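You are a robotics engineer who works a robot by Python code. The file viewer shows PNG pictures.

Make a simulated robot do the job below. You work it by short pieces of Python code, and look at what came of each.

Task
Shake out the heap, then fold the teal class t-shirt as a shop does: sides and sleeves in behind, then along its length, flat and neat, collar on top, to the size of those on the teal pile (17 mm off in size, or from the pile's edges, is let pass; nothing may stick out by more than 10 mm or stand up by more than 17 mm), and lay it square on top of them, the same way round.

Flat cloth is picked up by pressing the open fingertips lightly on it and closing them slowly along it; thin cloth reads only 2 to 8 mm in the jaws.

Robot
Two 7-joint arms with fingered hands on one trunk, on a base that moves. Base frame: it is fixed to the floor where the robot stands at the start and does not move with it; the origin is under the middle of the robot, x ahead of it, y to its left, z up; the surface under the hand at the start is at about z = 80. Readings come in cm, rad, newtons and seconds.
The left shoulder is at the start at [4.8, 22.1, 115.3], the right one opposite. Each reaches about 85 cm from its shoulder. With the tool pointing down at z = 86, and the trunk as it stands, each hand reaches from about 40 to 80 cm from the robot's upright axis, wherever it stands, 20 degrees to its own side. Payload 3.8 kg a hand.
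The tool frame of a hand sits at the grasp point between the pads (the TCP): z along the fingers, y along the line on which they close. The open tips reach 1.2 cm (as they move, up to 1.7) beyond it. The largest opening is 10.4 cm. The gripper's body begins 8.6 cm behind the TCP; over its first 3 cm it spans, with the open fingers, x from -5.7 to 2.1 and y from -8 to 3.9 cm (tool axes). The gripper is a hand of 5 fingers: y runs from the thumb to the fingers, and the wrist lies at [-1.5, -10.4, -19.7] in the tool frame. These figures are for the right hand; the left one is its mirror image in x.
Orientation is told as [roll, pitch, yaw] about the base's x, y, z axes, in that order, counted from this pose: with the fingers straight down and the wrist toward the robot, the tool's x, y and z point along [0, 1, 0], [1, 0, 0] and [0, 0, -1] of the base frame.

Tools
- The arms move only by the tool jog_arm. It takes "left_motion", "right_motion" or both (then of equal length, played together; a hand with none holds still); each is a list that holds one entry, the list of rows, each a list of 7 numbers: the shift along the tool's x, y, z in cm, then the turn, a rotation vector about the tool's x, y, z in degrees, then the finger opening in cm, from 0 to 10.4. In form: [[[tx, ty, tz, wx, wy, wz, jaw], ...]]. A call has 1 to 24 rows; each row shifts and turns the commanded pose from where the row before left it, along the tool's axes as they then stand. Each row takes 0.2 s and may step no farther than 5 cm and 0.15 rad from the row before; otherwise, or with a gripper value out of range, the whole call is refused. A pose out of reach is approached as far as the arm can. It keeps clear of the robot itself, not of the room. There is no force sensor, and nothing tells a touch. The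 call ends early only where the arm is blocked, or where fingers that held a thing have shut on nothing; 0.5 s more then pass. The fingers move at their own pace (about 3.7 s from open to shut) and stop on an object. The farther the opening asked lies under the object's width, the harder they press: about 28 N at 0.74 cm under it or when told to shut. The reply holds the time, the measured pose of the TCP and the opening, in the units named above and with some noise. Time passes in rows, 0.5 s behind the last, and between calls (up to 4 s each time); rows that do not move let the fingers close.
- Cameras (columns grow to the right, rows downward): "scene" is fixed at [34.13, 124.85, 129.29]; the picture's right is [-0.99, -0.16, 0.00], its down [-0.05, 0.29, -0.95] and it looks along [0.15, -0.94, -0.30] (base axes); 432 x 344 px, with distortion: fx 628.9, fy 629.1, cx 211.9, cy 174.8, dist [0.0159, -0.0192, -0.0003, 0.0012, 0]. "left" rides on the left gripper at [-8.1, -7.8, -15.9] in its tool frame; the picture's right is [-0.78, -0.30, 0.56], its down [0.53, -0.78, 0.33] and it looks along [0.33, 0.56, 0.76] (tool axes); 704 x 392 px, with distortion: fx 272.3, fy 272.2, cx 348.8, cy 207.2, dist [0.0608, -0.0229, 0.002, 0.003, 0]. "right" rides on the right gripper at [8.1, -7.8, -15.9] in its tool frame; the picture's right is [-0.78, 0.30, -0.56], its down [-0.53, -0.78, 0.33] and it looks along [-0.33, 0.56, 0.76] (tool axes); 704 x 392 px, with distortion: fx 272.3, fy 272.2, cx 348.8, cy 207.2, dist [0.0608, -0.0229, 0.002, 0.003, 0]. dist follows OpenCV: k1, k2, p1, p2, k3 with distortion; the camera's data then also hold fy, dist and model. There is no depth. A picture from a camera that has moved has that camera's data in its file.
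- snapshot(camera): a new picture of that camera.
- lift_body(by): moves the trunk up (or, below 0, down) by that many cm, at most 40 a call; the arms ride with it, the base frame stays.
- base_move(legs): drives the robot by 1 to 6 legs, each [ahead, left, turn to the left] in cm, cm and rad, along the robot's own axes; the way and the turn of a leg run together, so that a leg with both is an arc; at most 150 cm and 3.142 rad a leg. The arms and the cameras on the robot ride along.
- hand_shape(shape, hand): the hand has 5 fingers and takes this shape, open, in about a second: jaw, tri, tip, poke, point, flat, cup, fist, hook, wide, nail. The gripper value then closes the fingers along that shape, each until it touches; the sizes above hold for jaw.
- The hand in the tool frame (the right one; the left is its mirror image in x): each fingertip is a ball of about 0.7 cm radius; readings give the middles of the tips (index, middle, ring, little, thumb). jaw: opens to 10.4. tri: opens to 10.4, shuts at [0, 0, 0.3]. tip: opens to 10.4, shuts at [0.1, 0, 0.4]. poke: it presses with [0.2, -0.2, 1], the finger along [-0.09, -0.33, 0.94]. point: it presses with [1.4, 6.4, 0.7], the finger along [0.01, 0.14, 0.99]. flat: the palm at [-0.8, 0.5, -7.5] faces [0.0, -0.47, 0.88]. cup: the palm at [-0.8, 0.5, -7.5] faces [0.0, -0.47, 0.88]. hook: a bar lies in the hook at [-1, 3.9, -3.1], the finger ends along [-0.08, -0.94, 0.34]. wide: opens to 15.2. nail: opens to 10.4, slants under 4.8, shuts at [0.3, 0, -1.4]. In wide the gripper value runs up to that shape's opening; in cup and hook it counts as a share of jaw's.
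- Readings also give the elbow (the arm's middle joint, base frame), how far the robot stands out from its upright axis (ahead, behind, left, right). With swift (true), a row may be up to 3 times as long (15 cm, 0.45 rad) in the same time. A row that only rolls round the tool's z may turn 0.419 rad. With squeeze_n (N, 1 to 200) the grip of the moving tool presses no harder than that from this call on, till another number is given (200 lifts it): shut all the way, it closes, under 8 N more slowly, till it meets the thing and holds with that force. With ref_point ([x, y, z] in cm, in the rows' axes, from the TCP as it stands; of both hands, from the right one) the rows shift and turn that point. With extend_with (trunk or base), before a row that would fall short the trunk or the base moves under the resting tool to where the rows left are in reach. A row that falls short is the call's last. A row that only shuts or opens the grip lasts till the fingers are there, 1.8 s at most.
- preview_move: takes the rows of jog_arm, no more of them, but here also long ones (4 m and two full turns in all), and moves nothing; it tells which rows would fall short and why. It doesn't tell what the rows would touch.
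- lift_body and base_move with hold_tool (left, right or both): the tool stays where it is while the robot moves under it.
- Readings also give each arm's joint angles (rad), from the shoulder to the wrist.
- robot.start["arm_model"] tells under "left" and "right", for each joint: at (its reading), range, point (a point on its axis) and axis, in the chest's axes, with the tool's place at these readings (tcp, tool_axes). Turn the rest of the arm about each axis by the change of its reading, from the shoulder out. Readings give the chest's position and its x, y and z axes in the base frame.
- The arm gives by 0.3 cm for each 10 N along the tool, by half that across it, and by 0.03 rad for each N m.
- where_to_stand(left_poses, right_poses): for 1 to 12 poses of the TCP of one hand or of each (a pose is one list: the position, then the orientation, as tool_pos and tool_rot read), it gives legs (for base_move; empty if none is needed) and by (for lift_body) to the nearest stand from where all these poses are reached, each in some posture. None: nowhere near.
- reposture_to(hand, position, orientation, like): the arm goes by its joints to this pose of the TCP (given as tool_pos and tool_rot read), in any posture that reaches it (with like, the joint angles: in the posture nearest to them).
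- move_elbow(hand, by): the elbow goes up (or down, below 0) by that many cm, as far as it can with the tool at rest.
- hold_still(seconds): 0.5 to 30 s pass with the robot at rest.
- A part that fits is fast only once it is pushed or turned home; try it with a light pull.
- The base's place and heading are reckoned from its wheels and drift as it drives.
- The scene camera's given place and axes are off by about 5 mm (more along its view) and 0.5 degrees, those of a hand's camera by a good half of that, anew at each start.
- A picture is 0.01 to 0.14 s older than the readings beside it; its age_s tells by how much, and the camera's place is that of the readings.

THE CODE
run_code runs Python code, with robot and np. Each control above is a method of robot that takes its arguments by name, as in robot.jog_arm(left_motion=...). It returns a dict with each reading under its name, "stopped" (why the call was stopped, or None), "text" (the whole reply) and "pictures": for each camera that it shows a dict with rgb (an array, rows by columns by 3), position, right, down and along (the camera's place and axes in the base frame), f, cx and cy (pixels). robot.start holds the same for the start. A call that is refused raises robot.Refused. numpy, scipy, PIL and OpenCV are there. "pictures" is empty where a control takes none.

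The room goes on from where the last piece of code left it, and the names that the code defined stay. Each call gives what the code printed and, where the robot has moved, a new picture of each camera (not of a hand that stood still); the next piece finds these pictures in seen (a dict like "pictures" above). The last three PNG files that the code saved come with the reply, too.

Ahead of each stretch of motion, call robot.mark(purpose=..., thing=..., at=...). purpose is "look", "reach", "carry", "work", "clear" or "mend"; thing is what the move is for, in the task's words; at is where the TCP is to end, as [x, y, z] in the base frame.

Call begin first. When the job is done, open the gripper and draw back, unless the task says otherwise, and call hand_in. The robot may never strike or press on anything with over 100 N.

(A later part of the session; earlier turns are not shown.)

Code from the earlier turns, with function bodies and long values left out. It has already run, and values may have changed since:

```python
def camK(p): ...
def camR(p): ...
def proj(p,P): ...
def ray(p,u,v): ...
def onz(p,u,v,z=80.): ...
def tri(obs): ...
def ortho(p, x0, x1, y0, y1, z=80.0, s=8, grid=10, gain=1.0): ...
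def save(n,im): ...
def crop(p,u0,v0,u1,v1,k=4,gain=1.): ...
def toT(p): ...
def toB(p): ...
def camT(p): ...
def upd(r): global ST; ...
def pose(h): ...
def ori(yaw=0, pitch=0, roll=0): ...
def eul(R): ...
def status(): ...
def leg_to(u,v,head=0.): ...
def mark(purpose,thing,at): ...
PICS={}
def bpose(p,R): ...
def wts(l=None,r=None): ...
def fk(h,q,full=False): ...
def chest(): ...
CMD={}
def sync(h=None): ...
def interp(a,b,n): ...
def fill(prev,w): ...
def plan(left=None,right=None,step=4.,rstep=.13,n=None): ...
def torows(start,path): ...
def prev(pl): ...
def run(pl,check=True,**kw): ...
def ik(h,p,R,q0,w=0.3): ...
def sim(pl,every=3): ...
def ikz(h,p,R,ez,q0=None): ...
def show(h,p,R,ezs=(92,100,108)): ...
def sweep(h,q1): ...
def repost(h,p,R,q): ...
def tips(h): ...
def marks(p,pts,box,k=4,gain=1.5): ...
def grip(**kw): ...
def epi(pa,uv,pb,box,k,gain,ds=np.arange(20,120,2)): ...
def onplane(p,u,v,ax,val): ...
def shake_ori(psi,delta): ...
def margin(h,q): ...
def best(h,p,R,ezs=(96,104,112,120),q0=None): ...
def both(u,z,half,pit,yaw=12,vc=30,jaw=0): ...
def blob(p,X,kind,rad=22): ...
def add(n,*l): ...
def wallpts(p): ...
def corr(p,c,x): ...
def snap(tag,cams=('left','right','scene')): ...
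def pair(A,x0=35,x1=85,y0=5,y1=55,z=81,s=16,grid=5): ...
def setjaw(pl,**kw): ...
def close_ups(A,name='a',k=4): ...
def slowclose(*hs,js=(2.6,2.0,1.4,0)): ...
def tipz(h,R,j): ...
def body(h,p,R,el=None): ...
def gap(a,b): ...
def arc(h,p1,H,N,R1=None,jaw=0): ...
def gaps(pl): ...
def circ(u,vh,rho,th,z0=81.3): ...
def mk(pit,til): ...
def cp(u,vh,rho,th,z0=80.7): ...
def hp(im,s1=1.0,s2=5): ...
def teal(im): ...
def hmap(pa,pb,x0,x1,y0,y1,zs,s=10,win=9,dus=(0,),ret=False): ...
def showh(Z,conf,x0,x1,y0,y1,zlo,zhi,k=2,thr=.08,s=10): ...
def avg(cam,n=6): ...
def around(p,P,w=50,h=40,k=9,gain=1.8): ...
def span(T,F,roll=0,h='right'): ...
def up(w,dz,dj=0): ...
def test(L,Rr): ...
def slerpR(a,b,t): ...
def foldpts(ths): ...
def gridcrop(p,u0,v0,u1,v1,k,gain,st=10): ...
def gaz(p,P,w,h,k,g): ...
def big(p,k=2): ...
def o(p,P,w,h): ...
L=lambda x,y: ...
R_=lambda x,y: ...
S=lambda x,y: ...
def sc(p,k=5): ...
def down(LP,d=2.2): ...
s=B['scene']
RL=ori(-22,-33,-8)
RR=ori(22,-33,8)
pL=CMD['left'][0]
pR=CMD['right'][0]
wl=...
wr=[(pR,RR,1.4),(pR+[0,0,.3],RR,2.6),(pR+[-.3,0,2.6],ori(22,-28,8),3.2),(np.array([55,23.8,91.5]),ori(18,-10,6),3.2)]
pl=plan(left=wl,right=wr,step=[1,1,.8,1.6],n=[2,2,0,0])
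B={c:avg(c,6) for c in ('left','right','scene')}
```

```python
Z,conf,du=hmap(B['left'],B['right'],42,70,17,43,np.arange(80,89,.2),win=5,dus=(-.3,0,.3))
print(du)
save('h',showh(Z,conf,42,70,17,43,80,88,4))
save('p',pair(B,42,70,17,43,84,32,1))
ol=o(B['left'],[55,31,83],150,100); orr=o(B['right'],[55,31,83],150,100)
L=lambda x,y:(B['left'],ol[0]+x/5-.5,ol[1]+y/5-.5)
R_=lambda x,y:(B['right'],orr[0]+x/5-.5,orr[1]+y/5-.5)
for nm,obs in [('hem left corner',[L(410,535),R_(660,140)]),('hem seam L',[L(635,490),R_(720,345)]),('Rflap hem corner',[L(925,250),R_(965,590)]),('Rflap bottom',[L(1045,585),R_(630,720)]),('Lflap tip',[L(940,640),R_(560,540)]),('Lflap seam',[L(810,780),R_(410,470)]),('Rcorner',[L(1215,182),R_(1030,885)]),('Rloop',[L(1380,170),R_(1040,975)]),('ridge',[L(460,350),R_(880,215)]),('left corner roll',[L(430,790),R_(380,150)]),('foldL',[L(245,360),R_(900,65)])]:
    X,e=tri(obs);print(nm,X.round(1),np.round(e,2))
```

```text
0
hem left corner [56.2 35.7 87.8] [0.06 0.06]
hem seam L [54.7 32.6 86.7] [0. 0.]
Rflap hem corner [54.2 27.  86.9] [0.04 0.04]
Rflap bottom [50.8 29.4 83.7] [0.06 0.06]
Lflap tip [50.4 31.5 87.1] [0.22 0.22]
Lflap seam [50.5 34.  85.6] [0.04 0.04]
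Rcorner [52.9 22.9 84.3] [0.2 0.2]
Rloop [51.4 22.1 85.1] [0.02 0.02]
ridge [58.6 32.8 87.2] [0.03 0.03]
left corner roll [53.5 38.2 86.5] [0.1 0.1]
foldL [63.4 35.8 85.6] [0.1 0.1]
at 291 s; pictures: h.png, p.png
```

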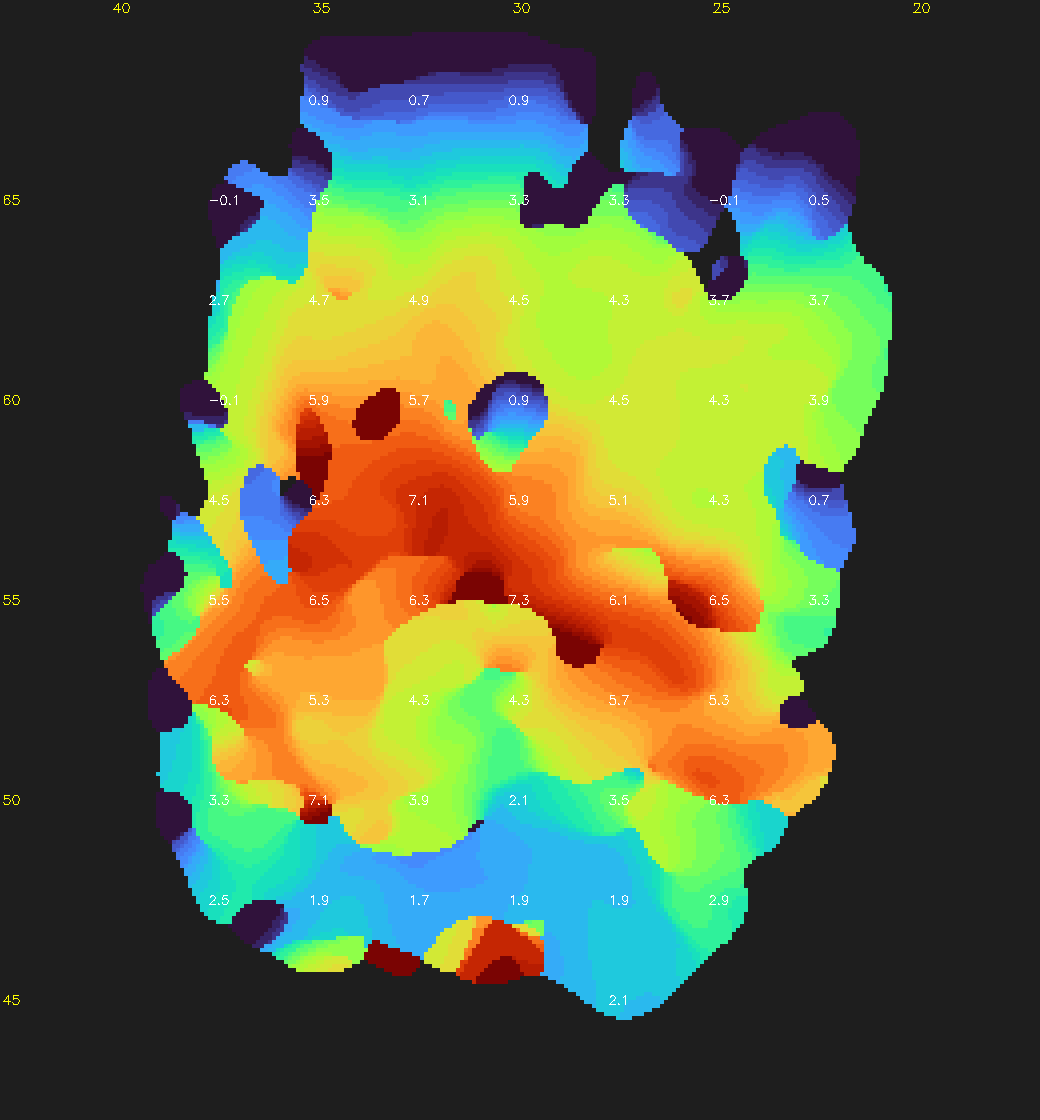

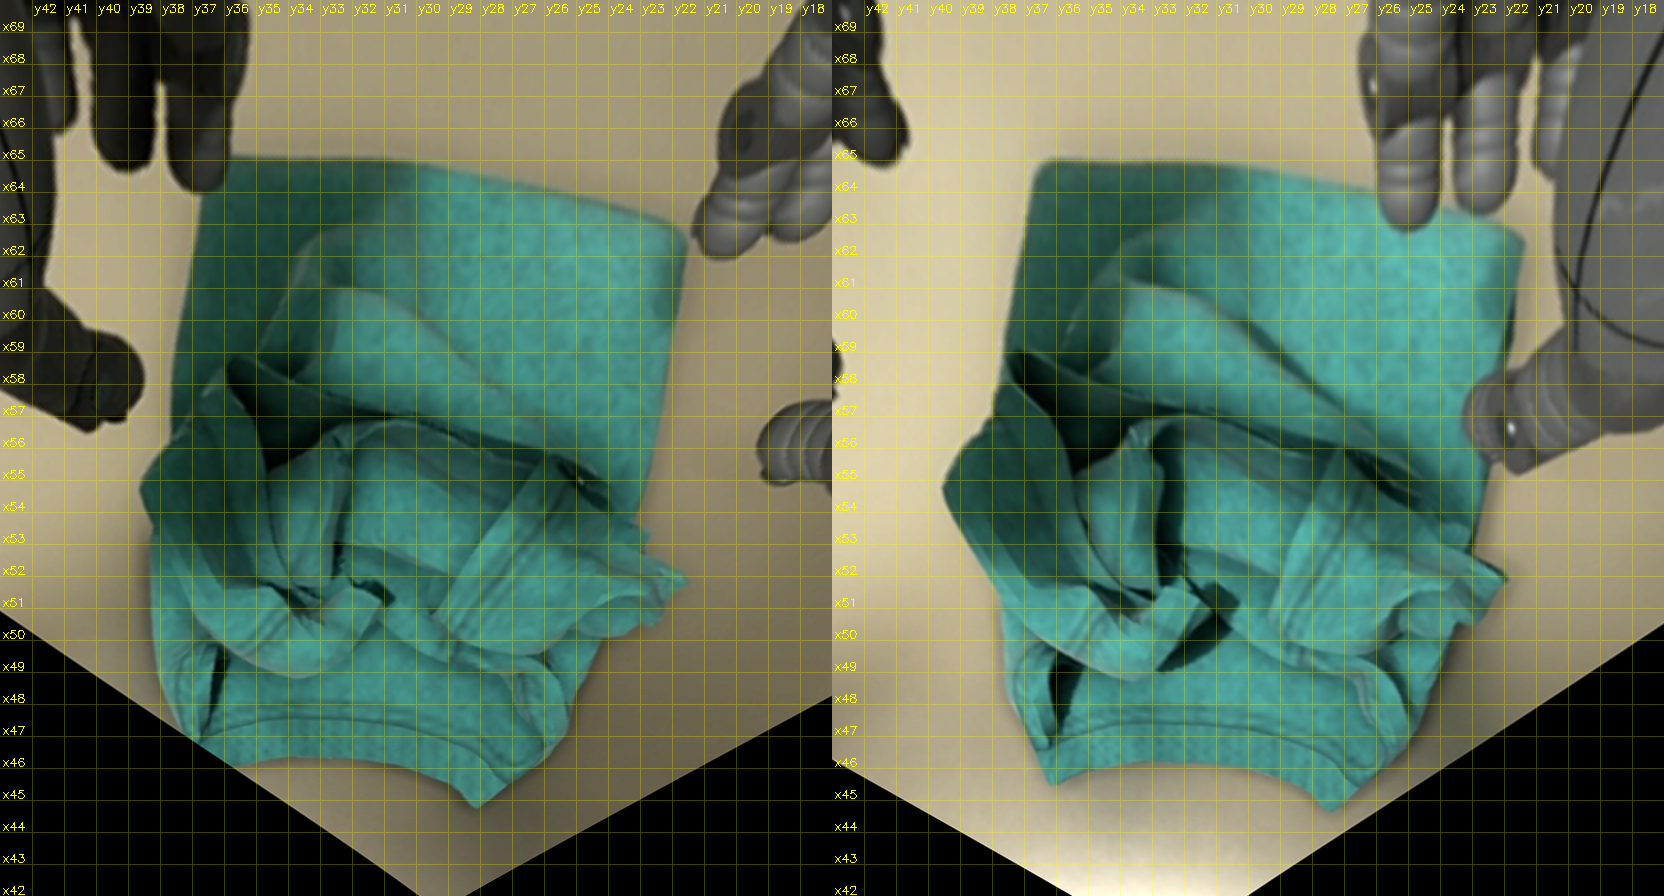

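```python
def rake(F,T0,T1,roll,N,zs=None):
    out=[]
    for t in np.linspace(0,1,N):
        T=np.array(T0)*(1-t)+np.array(T1)*t
        if zs is not None: T[2]=np.interp(t,np.linspace(0,1,len(zs)),zs)
        out.append(span(T,F,roll))
    return out
for roll in (12,18,24):
    dz=max(1.1*np.sin(np.radians(roll))+.05,2.8*np.sin(np.radians(roll))-.35)
    a=rake((63.6,32.3,81.5+dz),(61.3,33.1,82.9),(52.1,34.8,82.9),-roll,8)
    b=rake((62.4,25.5,81.5+dz),(60.0,25.0,82.9),(50.6,25.5,82.9),roll,8)
    print(roll,[np.round(eul(x[1]),0) for x in (a[0],a[-1],b[0],b[-1])],a[-1][2],b[-1][2])
    pl=plan(left=[up(a[0],4)]+a,right=[up(b[0],4)]+b,step=2);gaps(pl);prev(pl)
```

```text
12 [array([-12.,  22., -19.]), array([-12.,   5., -12.]), array([12., 22., 12.]), array([12.,  5.,  0.])] 10.271899478357843 10.3031560048958
gaps [2.1, 0.3, -1.5, -3.2, -3.2, -3.2, -3.2, -3.6, -3.8, -3.7, -3.7, -3.7, -3.6, -3.6, -3.6]
preview 15 rows: ok
18 [array([-18.,  18., -19.]), array([-18.,   4., -12.]), array([18., 18., 12.]), array([18.,  4.,  0.])] 10.251812862318047 10.283122446640009
gaps [2.9, 1.9, 1.0, 0.2, -0.6, -0.6, -0.6, -0.3, -0.1, 0.0, 0.0, 0.1, 0.1, 0.2, 0.2]
preview 15 rows: ok
24 [array([-24.,  12., -19.]), array([-24.,   2., -12.]), array([24., 12., 12.]), array([24.,  2.,  0.])] 10.23445963635713 10.265815203401344
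gaps [3.8, 3.8, 3.8, 3.9, 3.9, 3.9, 3.9, 4.2, 4.2, 4.1, 4.1, 4.1, 4.1, 4.2]
preview 14 rows: ok
at 291 s; pictures: scene
```

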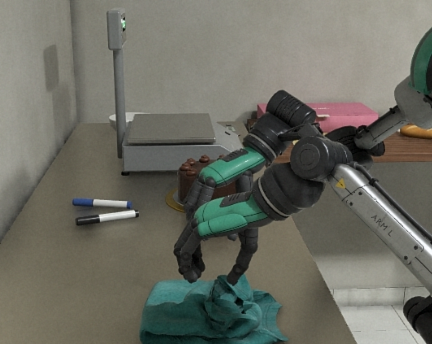

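```python
def tipsof(w,h):
    p,R,j=w;sx=1 if h=='right' else -1;y=.72+j/2
    P=np.array([[.6*sx,y,.4],[-1.12*sx,y,.45],[-2.77*sx,y+.05,0],[-4.25*sx,y+.2,-1.2-.06*j],[0,-y-.05,.28]])
    return p+P@R.T
def rk(T,F,zpin,roll,h):
    F=np.array([F[0],F[1],zpin+.5])
    for _ in range(4):
        w=span(T,F,roll); F[2]+=zpin-tipsof(w,h)[:4,2].min()
    return span(T,F,roll)
N=14
a=[rk((61.3+(52.1-61.3)*t,33.1+1.7*t,82.7),(63.6,32.3),81.3,-22,'left') for t in np.linspace(0,1,N)]
b=[rk((60.0+(50.6-60)*t,25.0+.8*t,82.5),(62.4,25.5),81.3,22,'right') for t in np.linspace(0,1,N)]
print(tipsof(a[0],'left').round(1),tipsof(a[-1],'left').round(1),tipsof(b[0],'right').round(1),tipsof(b[-1],'right').round(1),sep='\n')
def sh(w,d): return (w[0]+np.array(d),w[1],w[2])
pl0=plan(left=[sh(a[0],(-.5,.5,7.5)),sh(a[0],(.2,0,2.5)),a[0]],right=[sh(b[0],(-.5,-.5,7.5)),sh(b[0],(.2,0,2.5)),b[0]],step=[2.5,1.7,.8])
gaps(pl0)
mark('work','teal class t-shirt',[62,29,82])
r=run(pl0)
print(tips('left').round(1),tips('right').round(1),sep='\n')
A=snap('s103')
save('s',gridcrop(A['scene'],110,230,330,344,7,1.5,20))
save('l',np.clip(big(A['left'],2)*1.7,0,255).astype(np.uint8)); save('r',np.clip(big(A['right'],2)*1.3,0,255).astype(np.uint8))
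```

```text
[[63.4 31.8 82.2]
 [63.8 33.3 81.5]
 [64.3 34.9 81.3]
 [65.2 36.5 81.9]
 [61.3 33.1 82.7]]
[[63.4 31.7 82.2]
 [63.7 33.3 81.5]
 [64.1 34.9 81.3]
 [64.8 36.9 82.4]
 [52.1 34.8 82.7]]
[[62.3 26.1 82.2]
 [62.5 24.5 81.5]
 [62.8 22.8 81.3]
 [63.5 21.1 81.9]
 [60.  25.  82.5]]
[[62.4 26.1 82.2]
 [62.3 24.5 81.5]
 [62.3 22.8 81.3]
 [62.4 20.7 82.4]
 [50.6 25.8 82.5]]
gaps [3.8, 3.7, 3.8, 4.0, 3.7, 3.4, 3.1, 3.1, 3.1, 3.1, 3.1]
preview 11 rows: ok
left err [0.03 0.09 0.13] 0.6 tips [[-0.54, 1.11, 0.39], [1.02, 1.18, 0.39], [2.81, 1.22, 0.0], [4.3, 1.53, -1.14], [-0.06, -1.22, 0.3]]
right err [0.06 0.12 0.15] 0.3 tips [[0.58, 1.13, 0.48], [-1.1, 1.2, 0.43], [-2.7, 1.23, 0.01], [-4.3, 1.41, -1.24], [0.0, -1.26, 0.29]]
left [62.6  32.89 82.76] rpy [-22.2  14.8 -19.7] open 1.01 elbow [32. 58. 96.] q [0.902, 0.323, -0.628, 1.377, 0.894, -1.389, 0.372]
right [61.34 25.26 82.69] rpy [21.9 10.3 11.5] open 1.01 elbow [30. -3. 94.] q [0.822, 0.375, -0.689, 1.571, 0.768, -1.302, 0.632]
base [ 5.6 28. ] 0.003 chest [  6.6  27.9 115. ] t 293.2 stopped None
[[63.4 31.9 82.3]
 [63.8 33.3 81.7]
 [64.3 35.  81.4]
 [65.3 36.6 81.8]
 [61.4 33.1 82.8]]
[[62.2 26.2 82.3]
 [62.5 24.6 81.7]
 [62.8 23.  81.5]
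 [63.5 21.2 82. ]
 [60.1 25.1 82.7]]
at 293 s; pictures: scene, right, left, s.png, l.png, r.png
```

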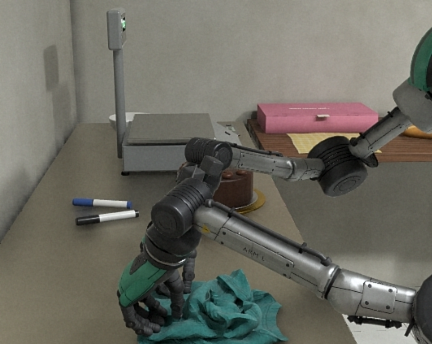

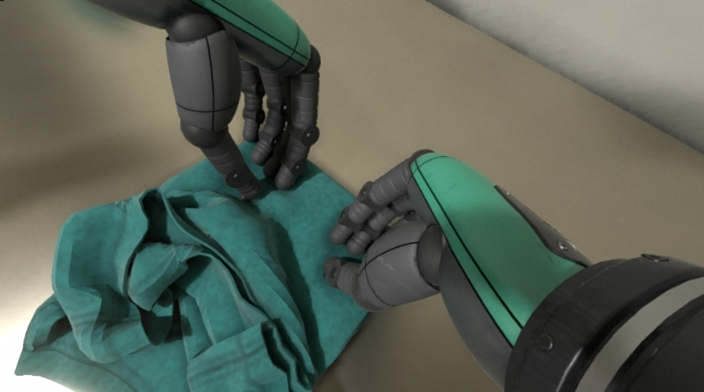

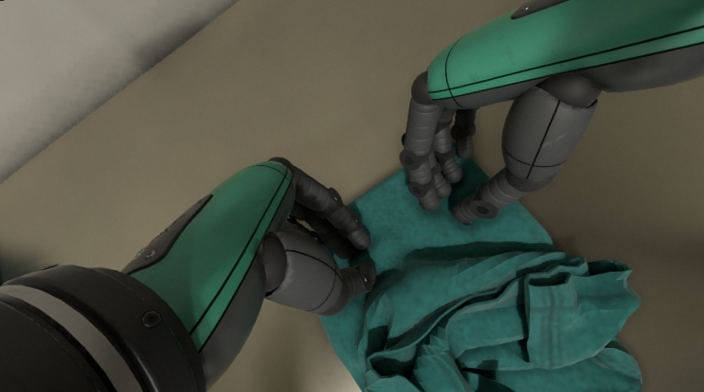

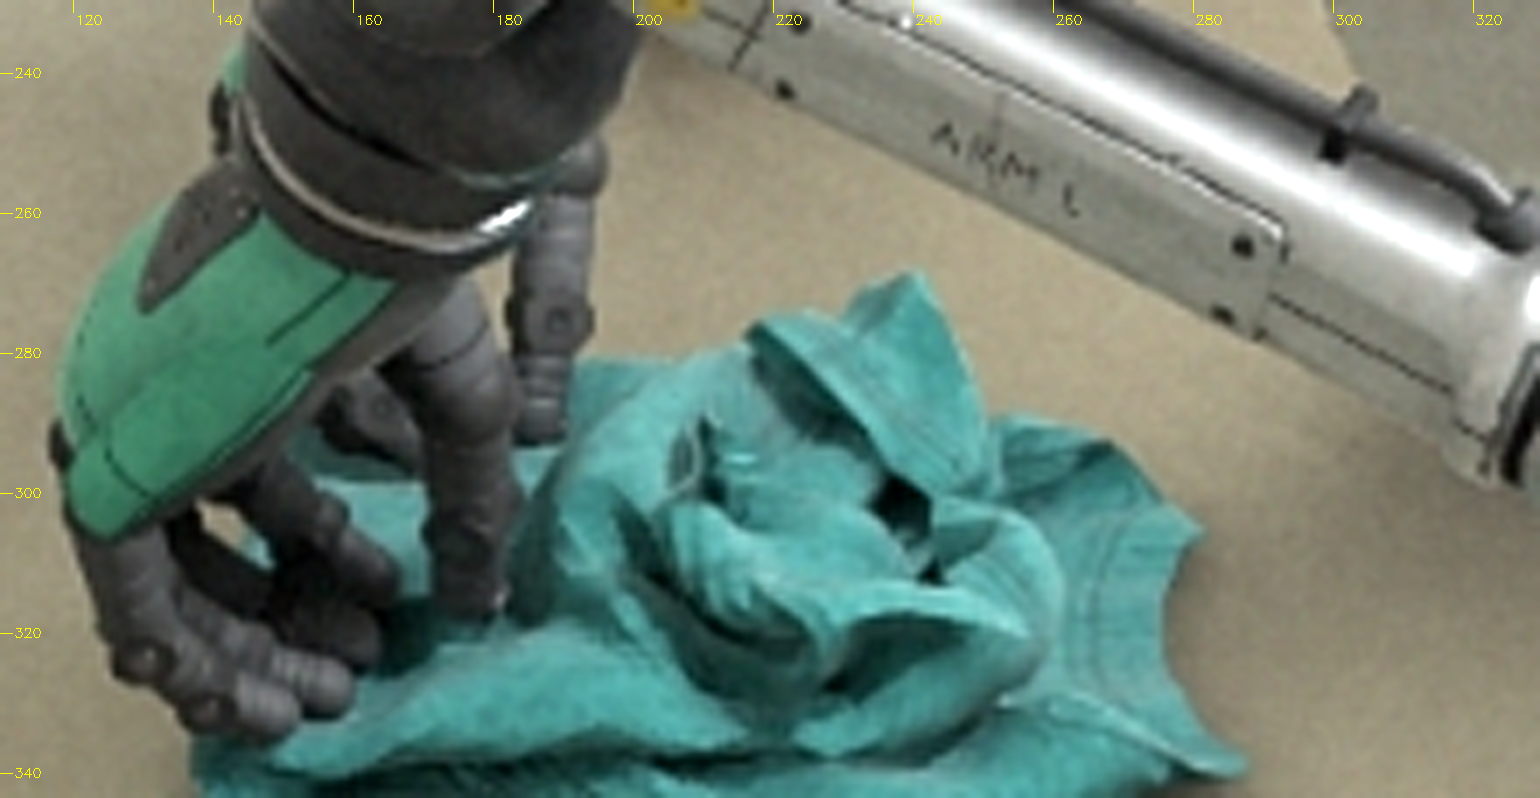

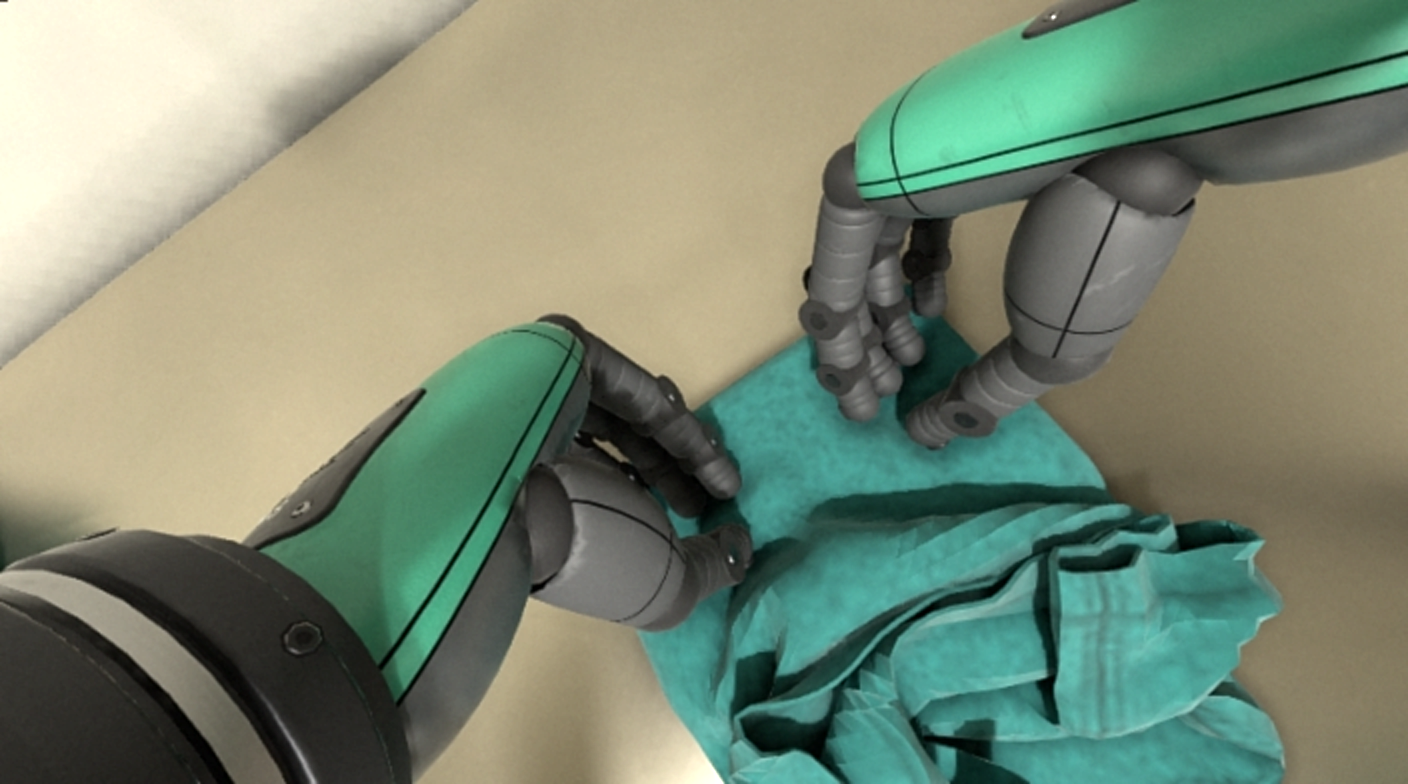

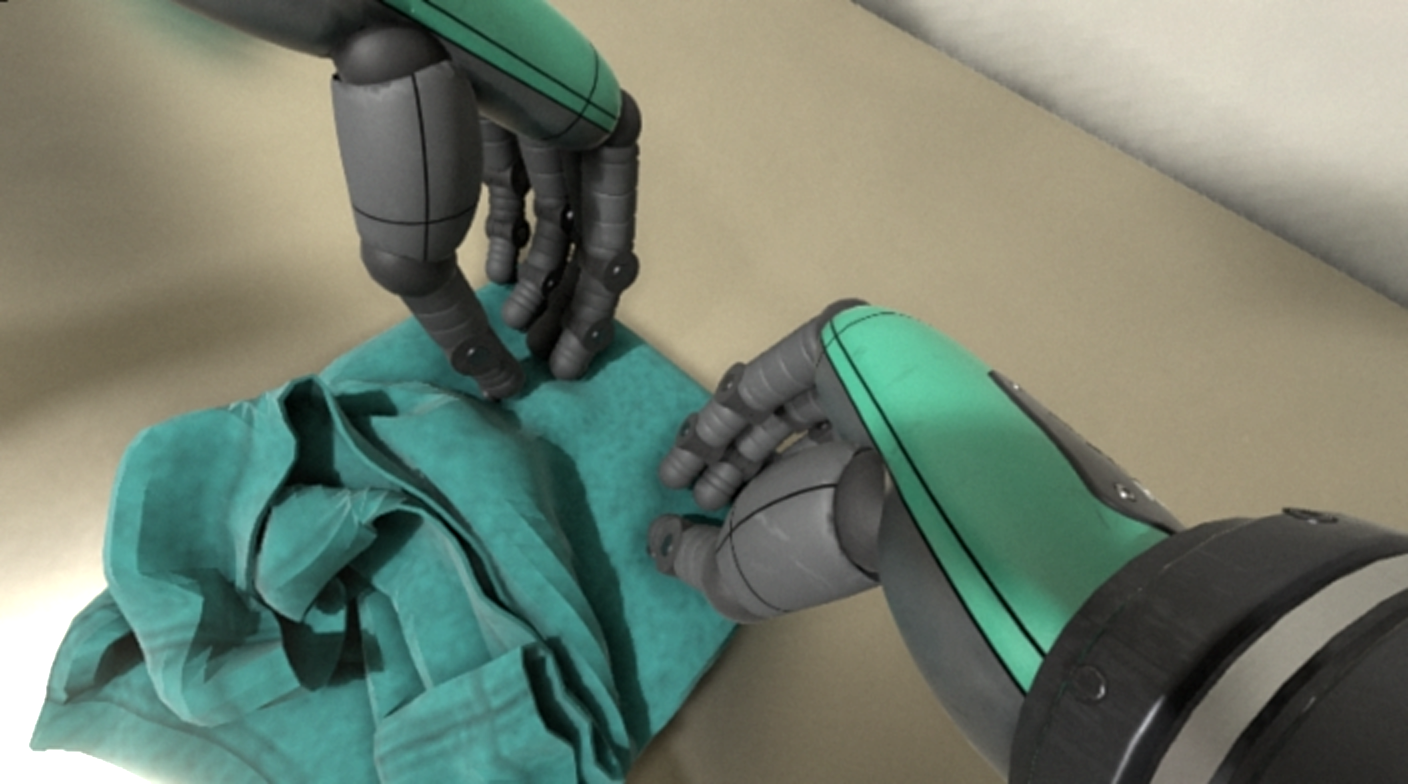

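```python
pl={'left':a[1:9],'right':b[1:9]}
pl=plan(left=a[1:9],right=b[1:9]);gaps(pl)
r=run(pl)
print(tips('left').round(1),tips('right').round(1),sep='\n')
A=snap('s104')
save('s',gridcrop(A['scene'],110,230,330,344,7,1.5,20))
save('l',np.clip(big(A['left'],2)*1.7,0,255).astype(np.uint8)); save('r',np.clip(big(A['right'],2)*1.3,0,255).astype(np.uint8))
```

```text
gaps [3.0, 2.9, 2.9, 2.8, 2.7, 2.7, 2.6, 2.6]
preview 8 rows: ok
left err [-0.05  0.12  0.2 ] 0.3 tips [[-0.53, 3.94, 0.36], [1.17, 4.49, 0.29], [2.76, 4.69, 0.03], [4.2, 4.18, -1.19], [-0.06, -4.68, 0.28]]
right err [-0.05  0.08  0.19] 0.3 tips [[0.59, 3.96, 0.42], [-1.13, 4.56, 0.4], [-2.82, 4.54, -0.04], [-4.36, 4.21, -1.28], [-0.03, -4.12, 0.28]]
left [59.63 33.46 82.85] rpy [-22.1   4.3 -13.3] open 7.39 elbow [26. 62. 93.] q [0.686, 0.471, -0.604, 1.735, 0.763, -1.234, 0.56]
right [58.27 25.44 82.74] rpy [22.   3.2 -0.2] open 6.84 elbow [26. -5. 92.] q [0.656, 0.449, -0.709, 1.861, 0.482, -1.269, 0.958]
base [ 5.6 28. ] 0.004 chest [  6.6  27.9 115. ] t 295.4 stopped None
[[63.3 31.9 82.4]
 [64.2 33.4 81.8]
 [64.7 34.9 81.4]
 [64.6 36.7 82.1]
 [55.  34.4 83. ]]
[[62.2 26.1 82.4]
 [62.8 24.5 81.7]
 [62.7 22.8 81.5]
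 [62.4 20.9 82.1]
 [54.1 25.5 82.7]]
at 295 s; pictures: scene, right, left, s.png, l.png, r.png
```

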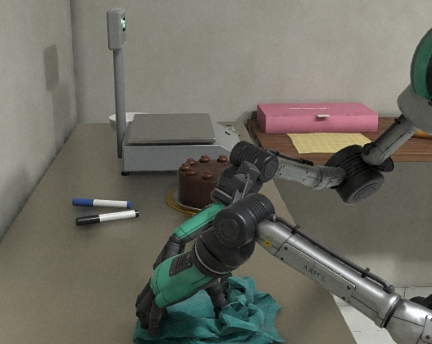

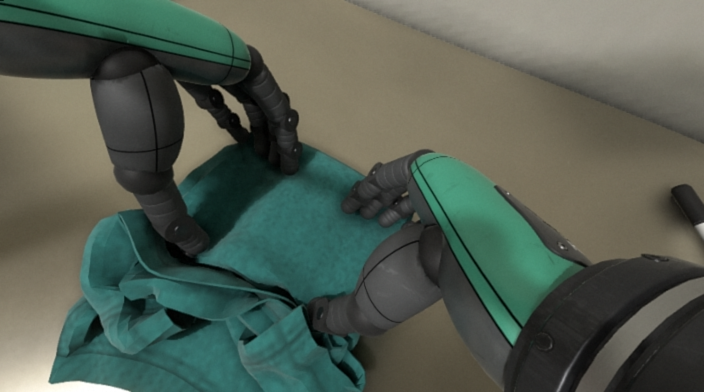

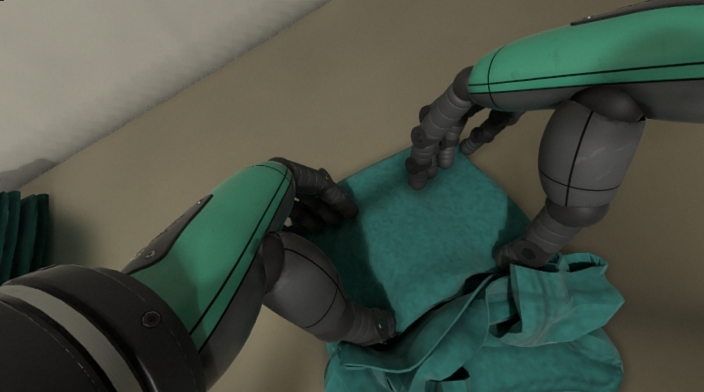

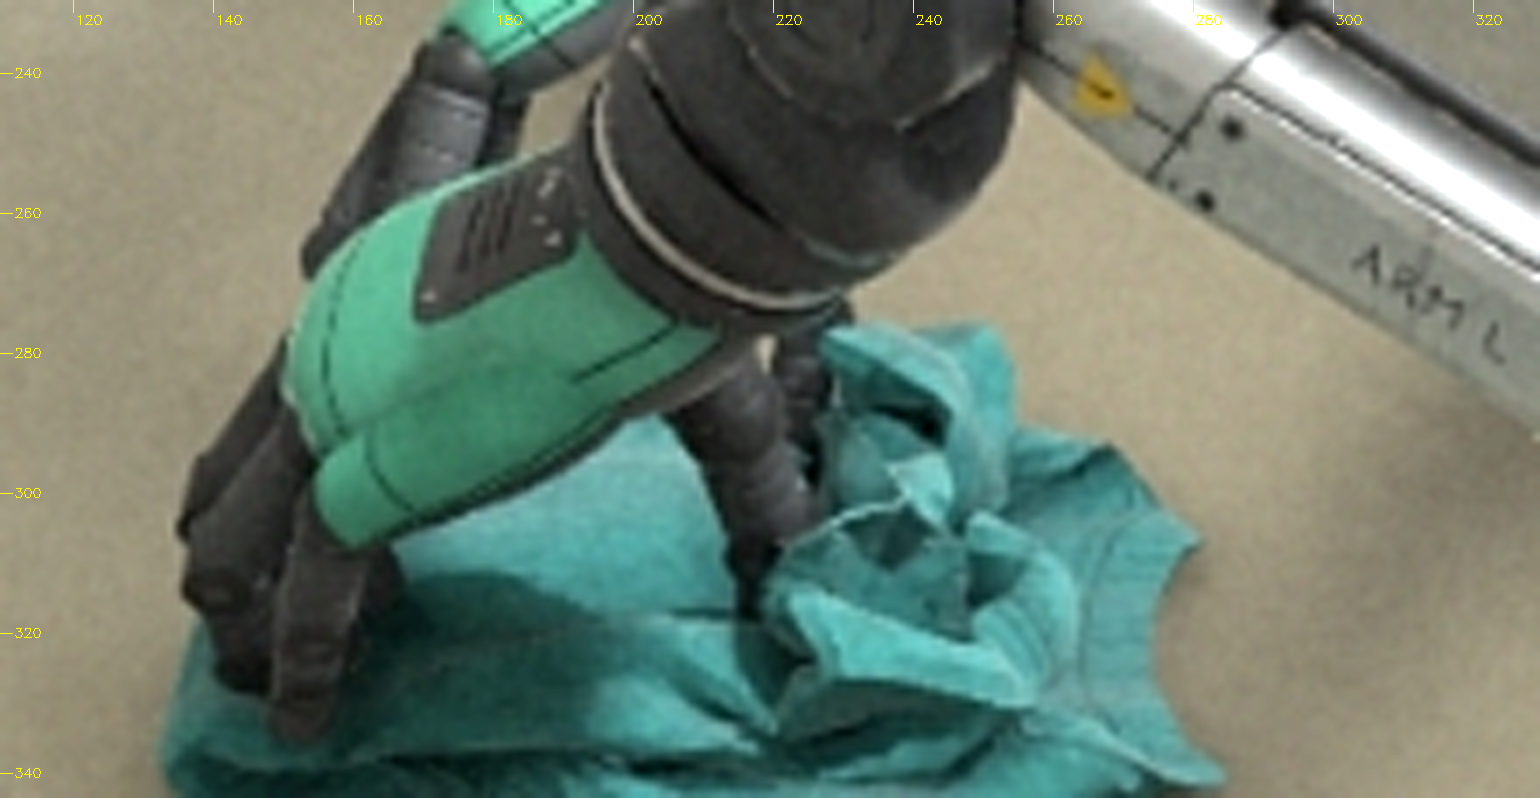

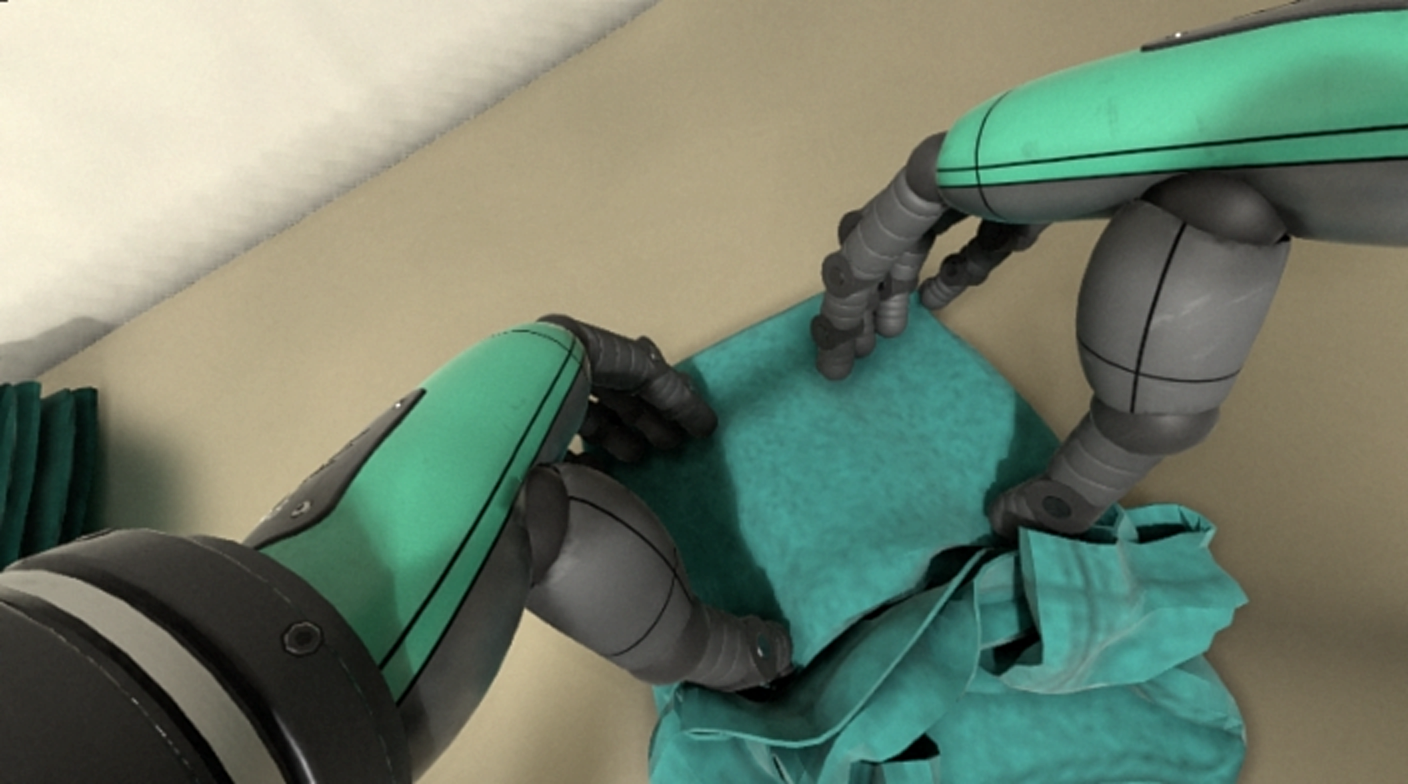

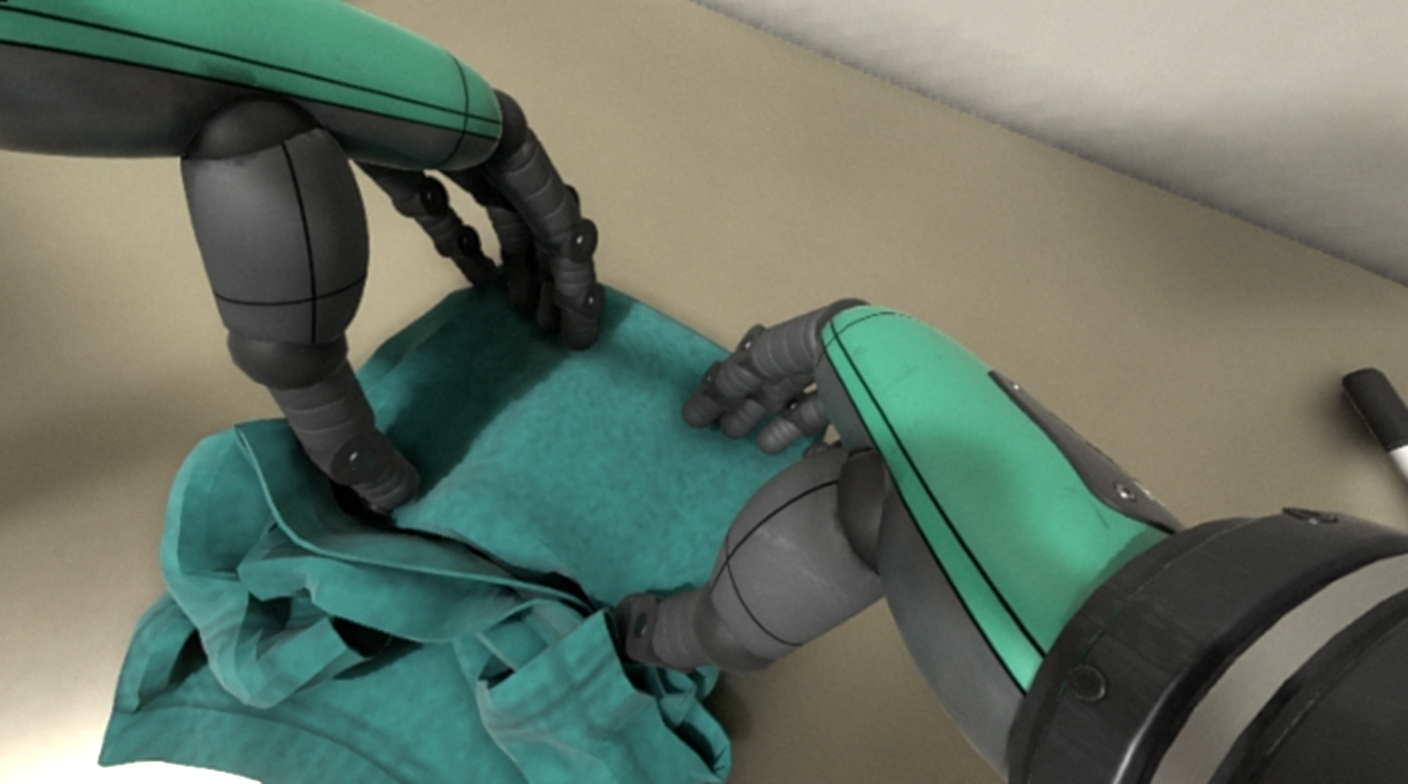

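```python
pl=plan(left=a[9:],right=b[9:],n=[1,1,1,1,2]);gaps(pl)
r=run(pl)
print(tips('left').round(1),tips('right').round(1),sep='\n')
B={c:avg(c,4) for c in ('left','right','scene')};PICS['s105']=B
save('s',gridcrop(B['scene'],110,230,330,344,7,1.5,20))
save('l',np.clip(big(B['left'],2)*1.7,0,255).astype(np.uint8)); save('r',np.clip(big(B['right'],2)*1.3,0,255).astype(np.uint8))
```

```text
gaps [2.6, 2.6, 2.6, 2.6, 2.6, 2.6]
preview 6 rows: ok
left err [-0.    0.11  0.15] 0.2 tips [[-0.63, 5.24, 0.39], [1.04, 5.9, 0.31], [2.65, 6.31, -0.22], [4.21, 4.89, -1.57], [0.02, -5.41, 0.28]]
right err [0.02 0.14 0.06] 0.5 tips [[0.57, 5.6, 0.47], [-1.11, 6.7, 0.2], [-2.79, 6.79, -0.3], [-4.28, 5.48, -1.77], [0.01, -6.45, -0.11]]
left [57.89 33.78 82.8 ] rpy [-21.9   3.2 -12.3] open 9.43 elbow [25. 63. 92.] q [0.623, 0.51, -0.592, 1.833, 0.728, -1.225, 0.607]
right [56.53 25.65 82.62] rpy [21.9  2.3 -1.9] open 9.72 elbow [25. -6. 91.] q [0.606, 0.463, -0.717, 1.941, 0.414, -1.29, 1.023]
base [ 5.6 28. ] 0.003 chest [  6.6  27.9 115. ] t 299.0 stopped None
[[62.8 32.  82.4]
 [63.8 33.4 81.8]
 [64.5 34.9 81.7]
 [63.6 37.1 82.4]
 [52.6 34.9 82.8]]
[[62.1 26.2 82.2]
 [63.2 24.5 81.8]
 [63.2 22.7 81.6]
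 [61.8 20.8 82.4]
 [50.1 25.8 83. ]]
at 299 s; pictures: scene, right, left, s.png, l.png, r.png
```

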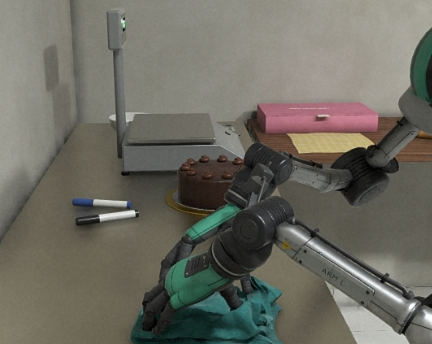

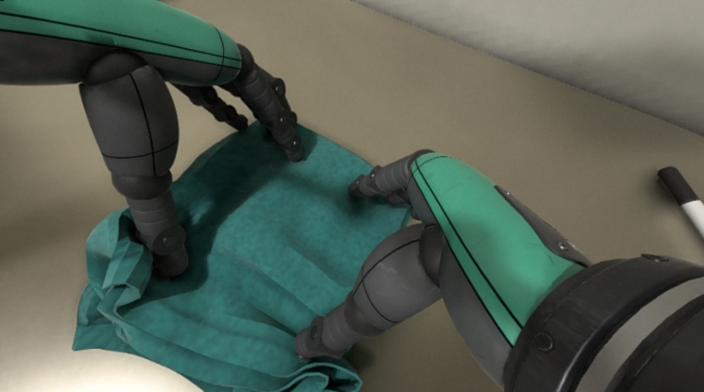

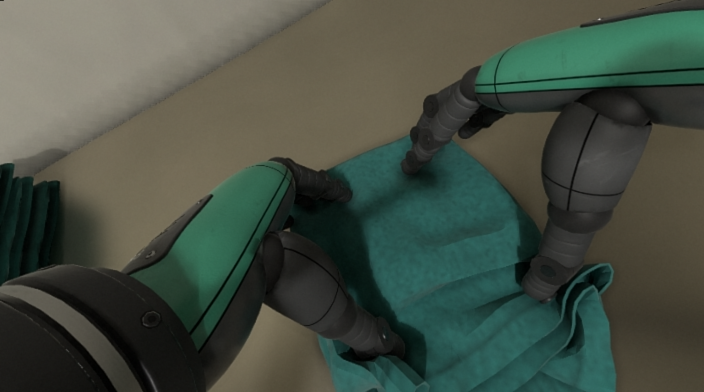

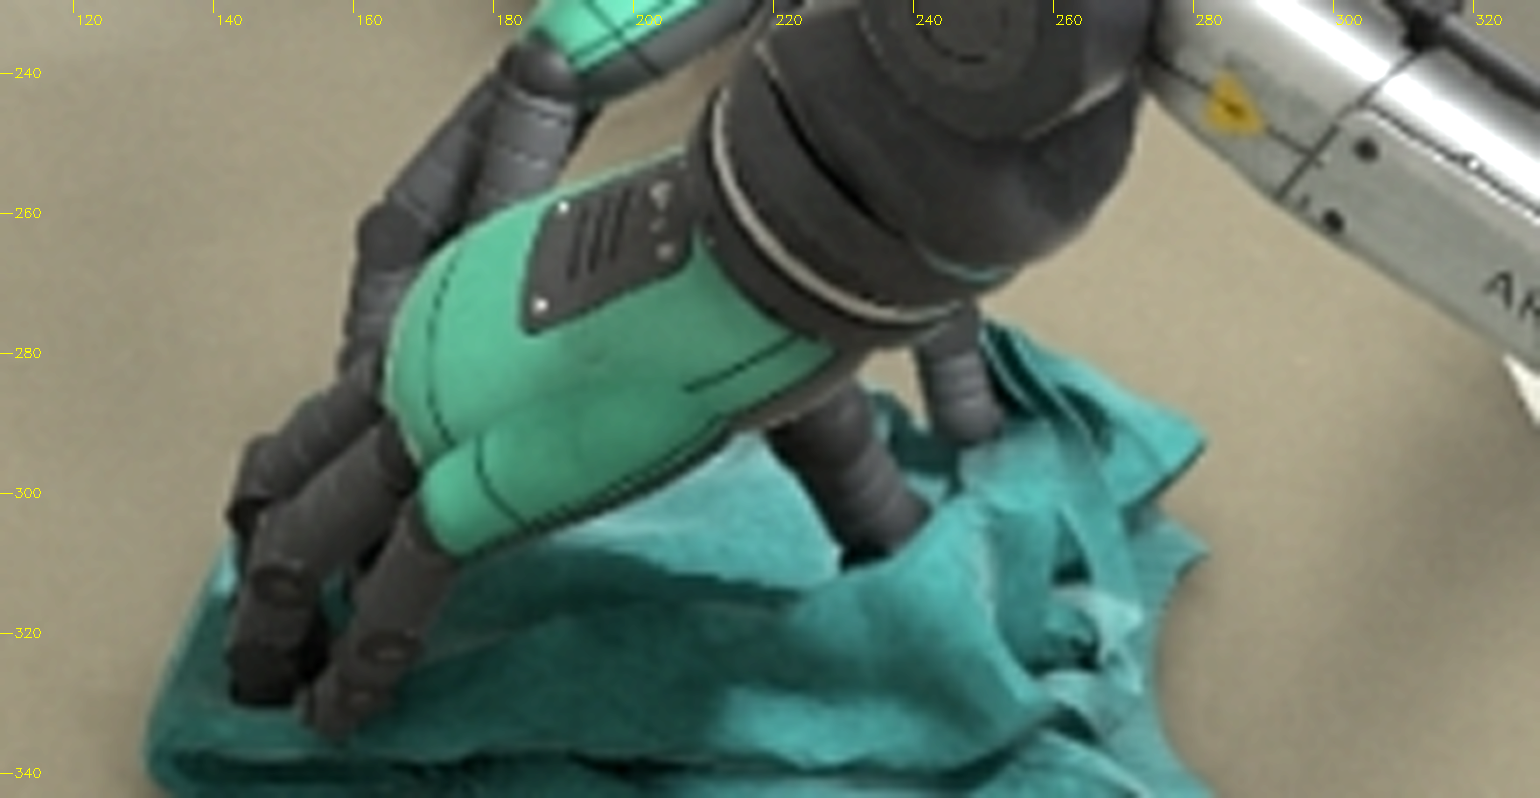

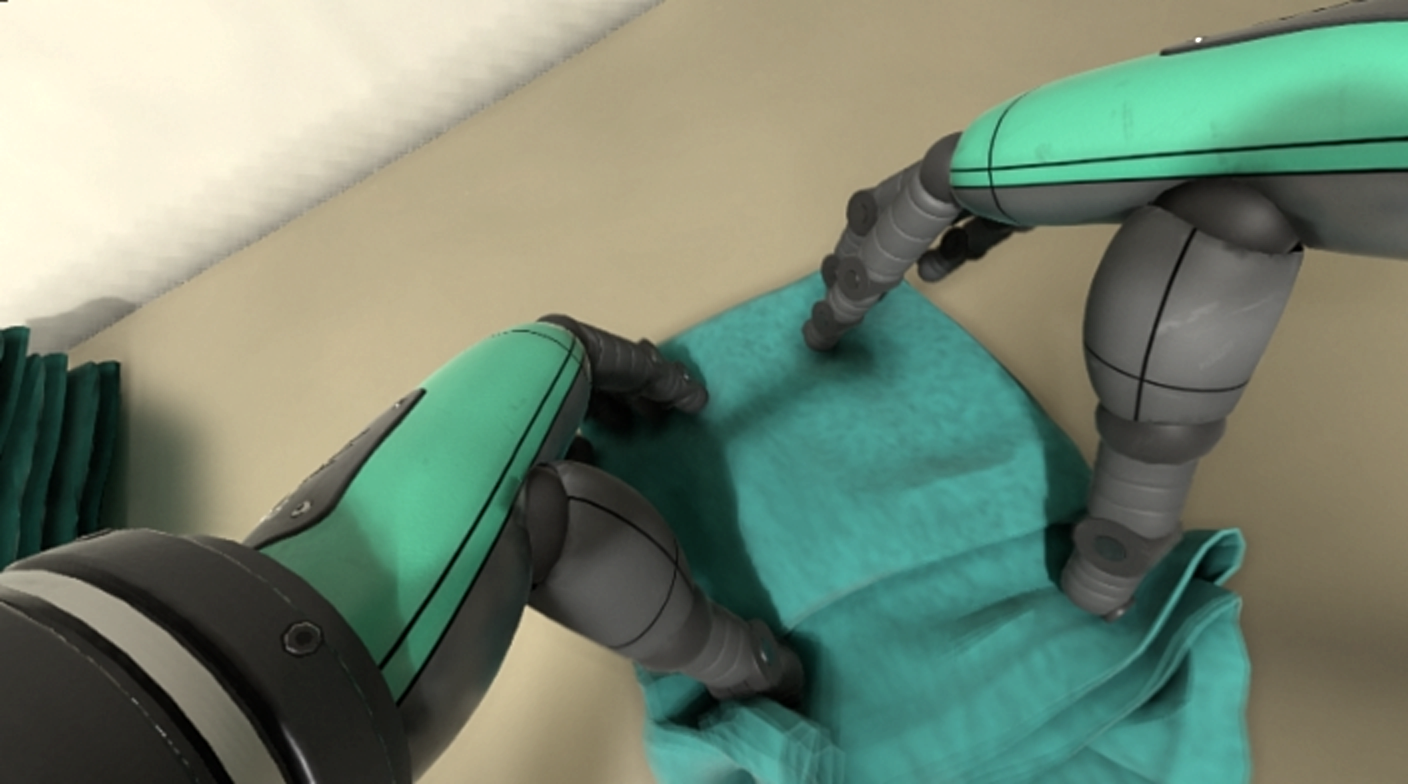

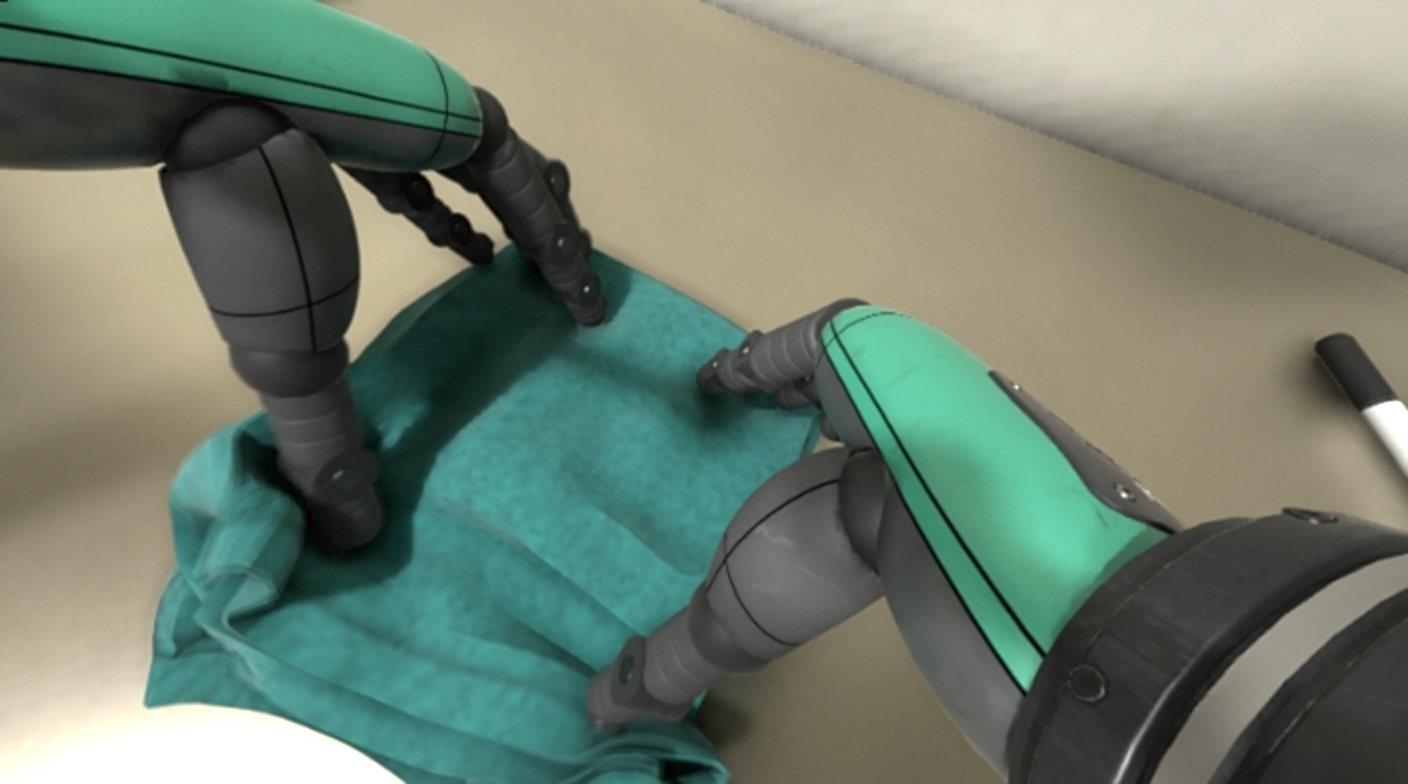

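```python
save('r',around(B['right'],np.array([50,34,83.]),w=90,h=70,k=8,gain=1.6))
save('l',around(B['left'],np.array([50,27,83.]),w=110,h=70,k=7,gain=1.9))
save('p',pair(B,42,70,17,43,83,32,1))
```

```text
at 299 s; pictures: r.png, l.png, p.png
```

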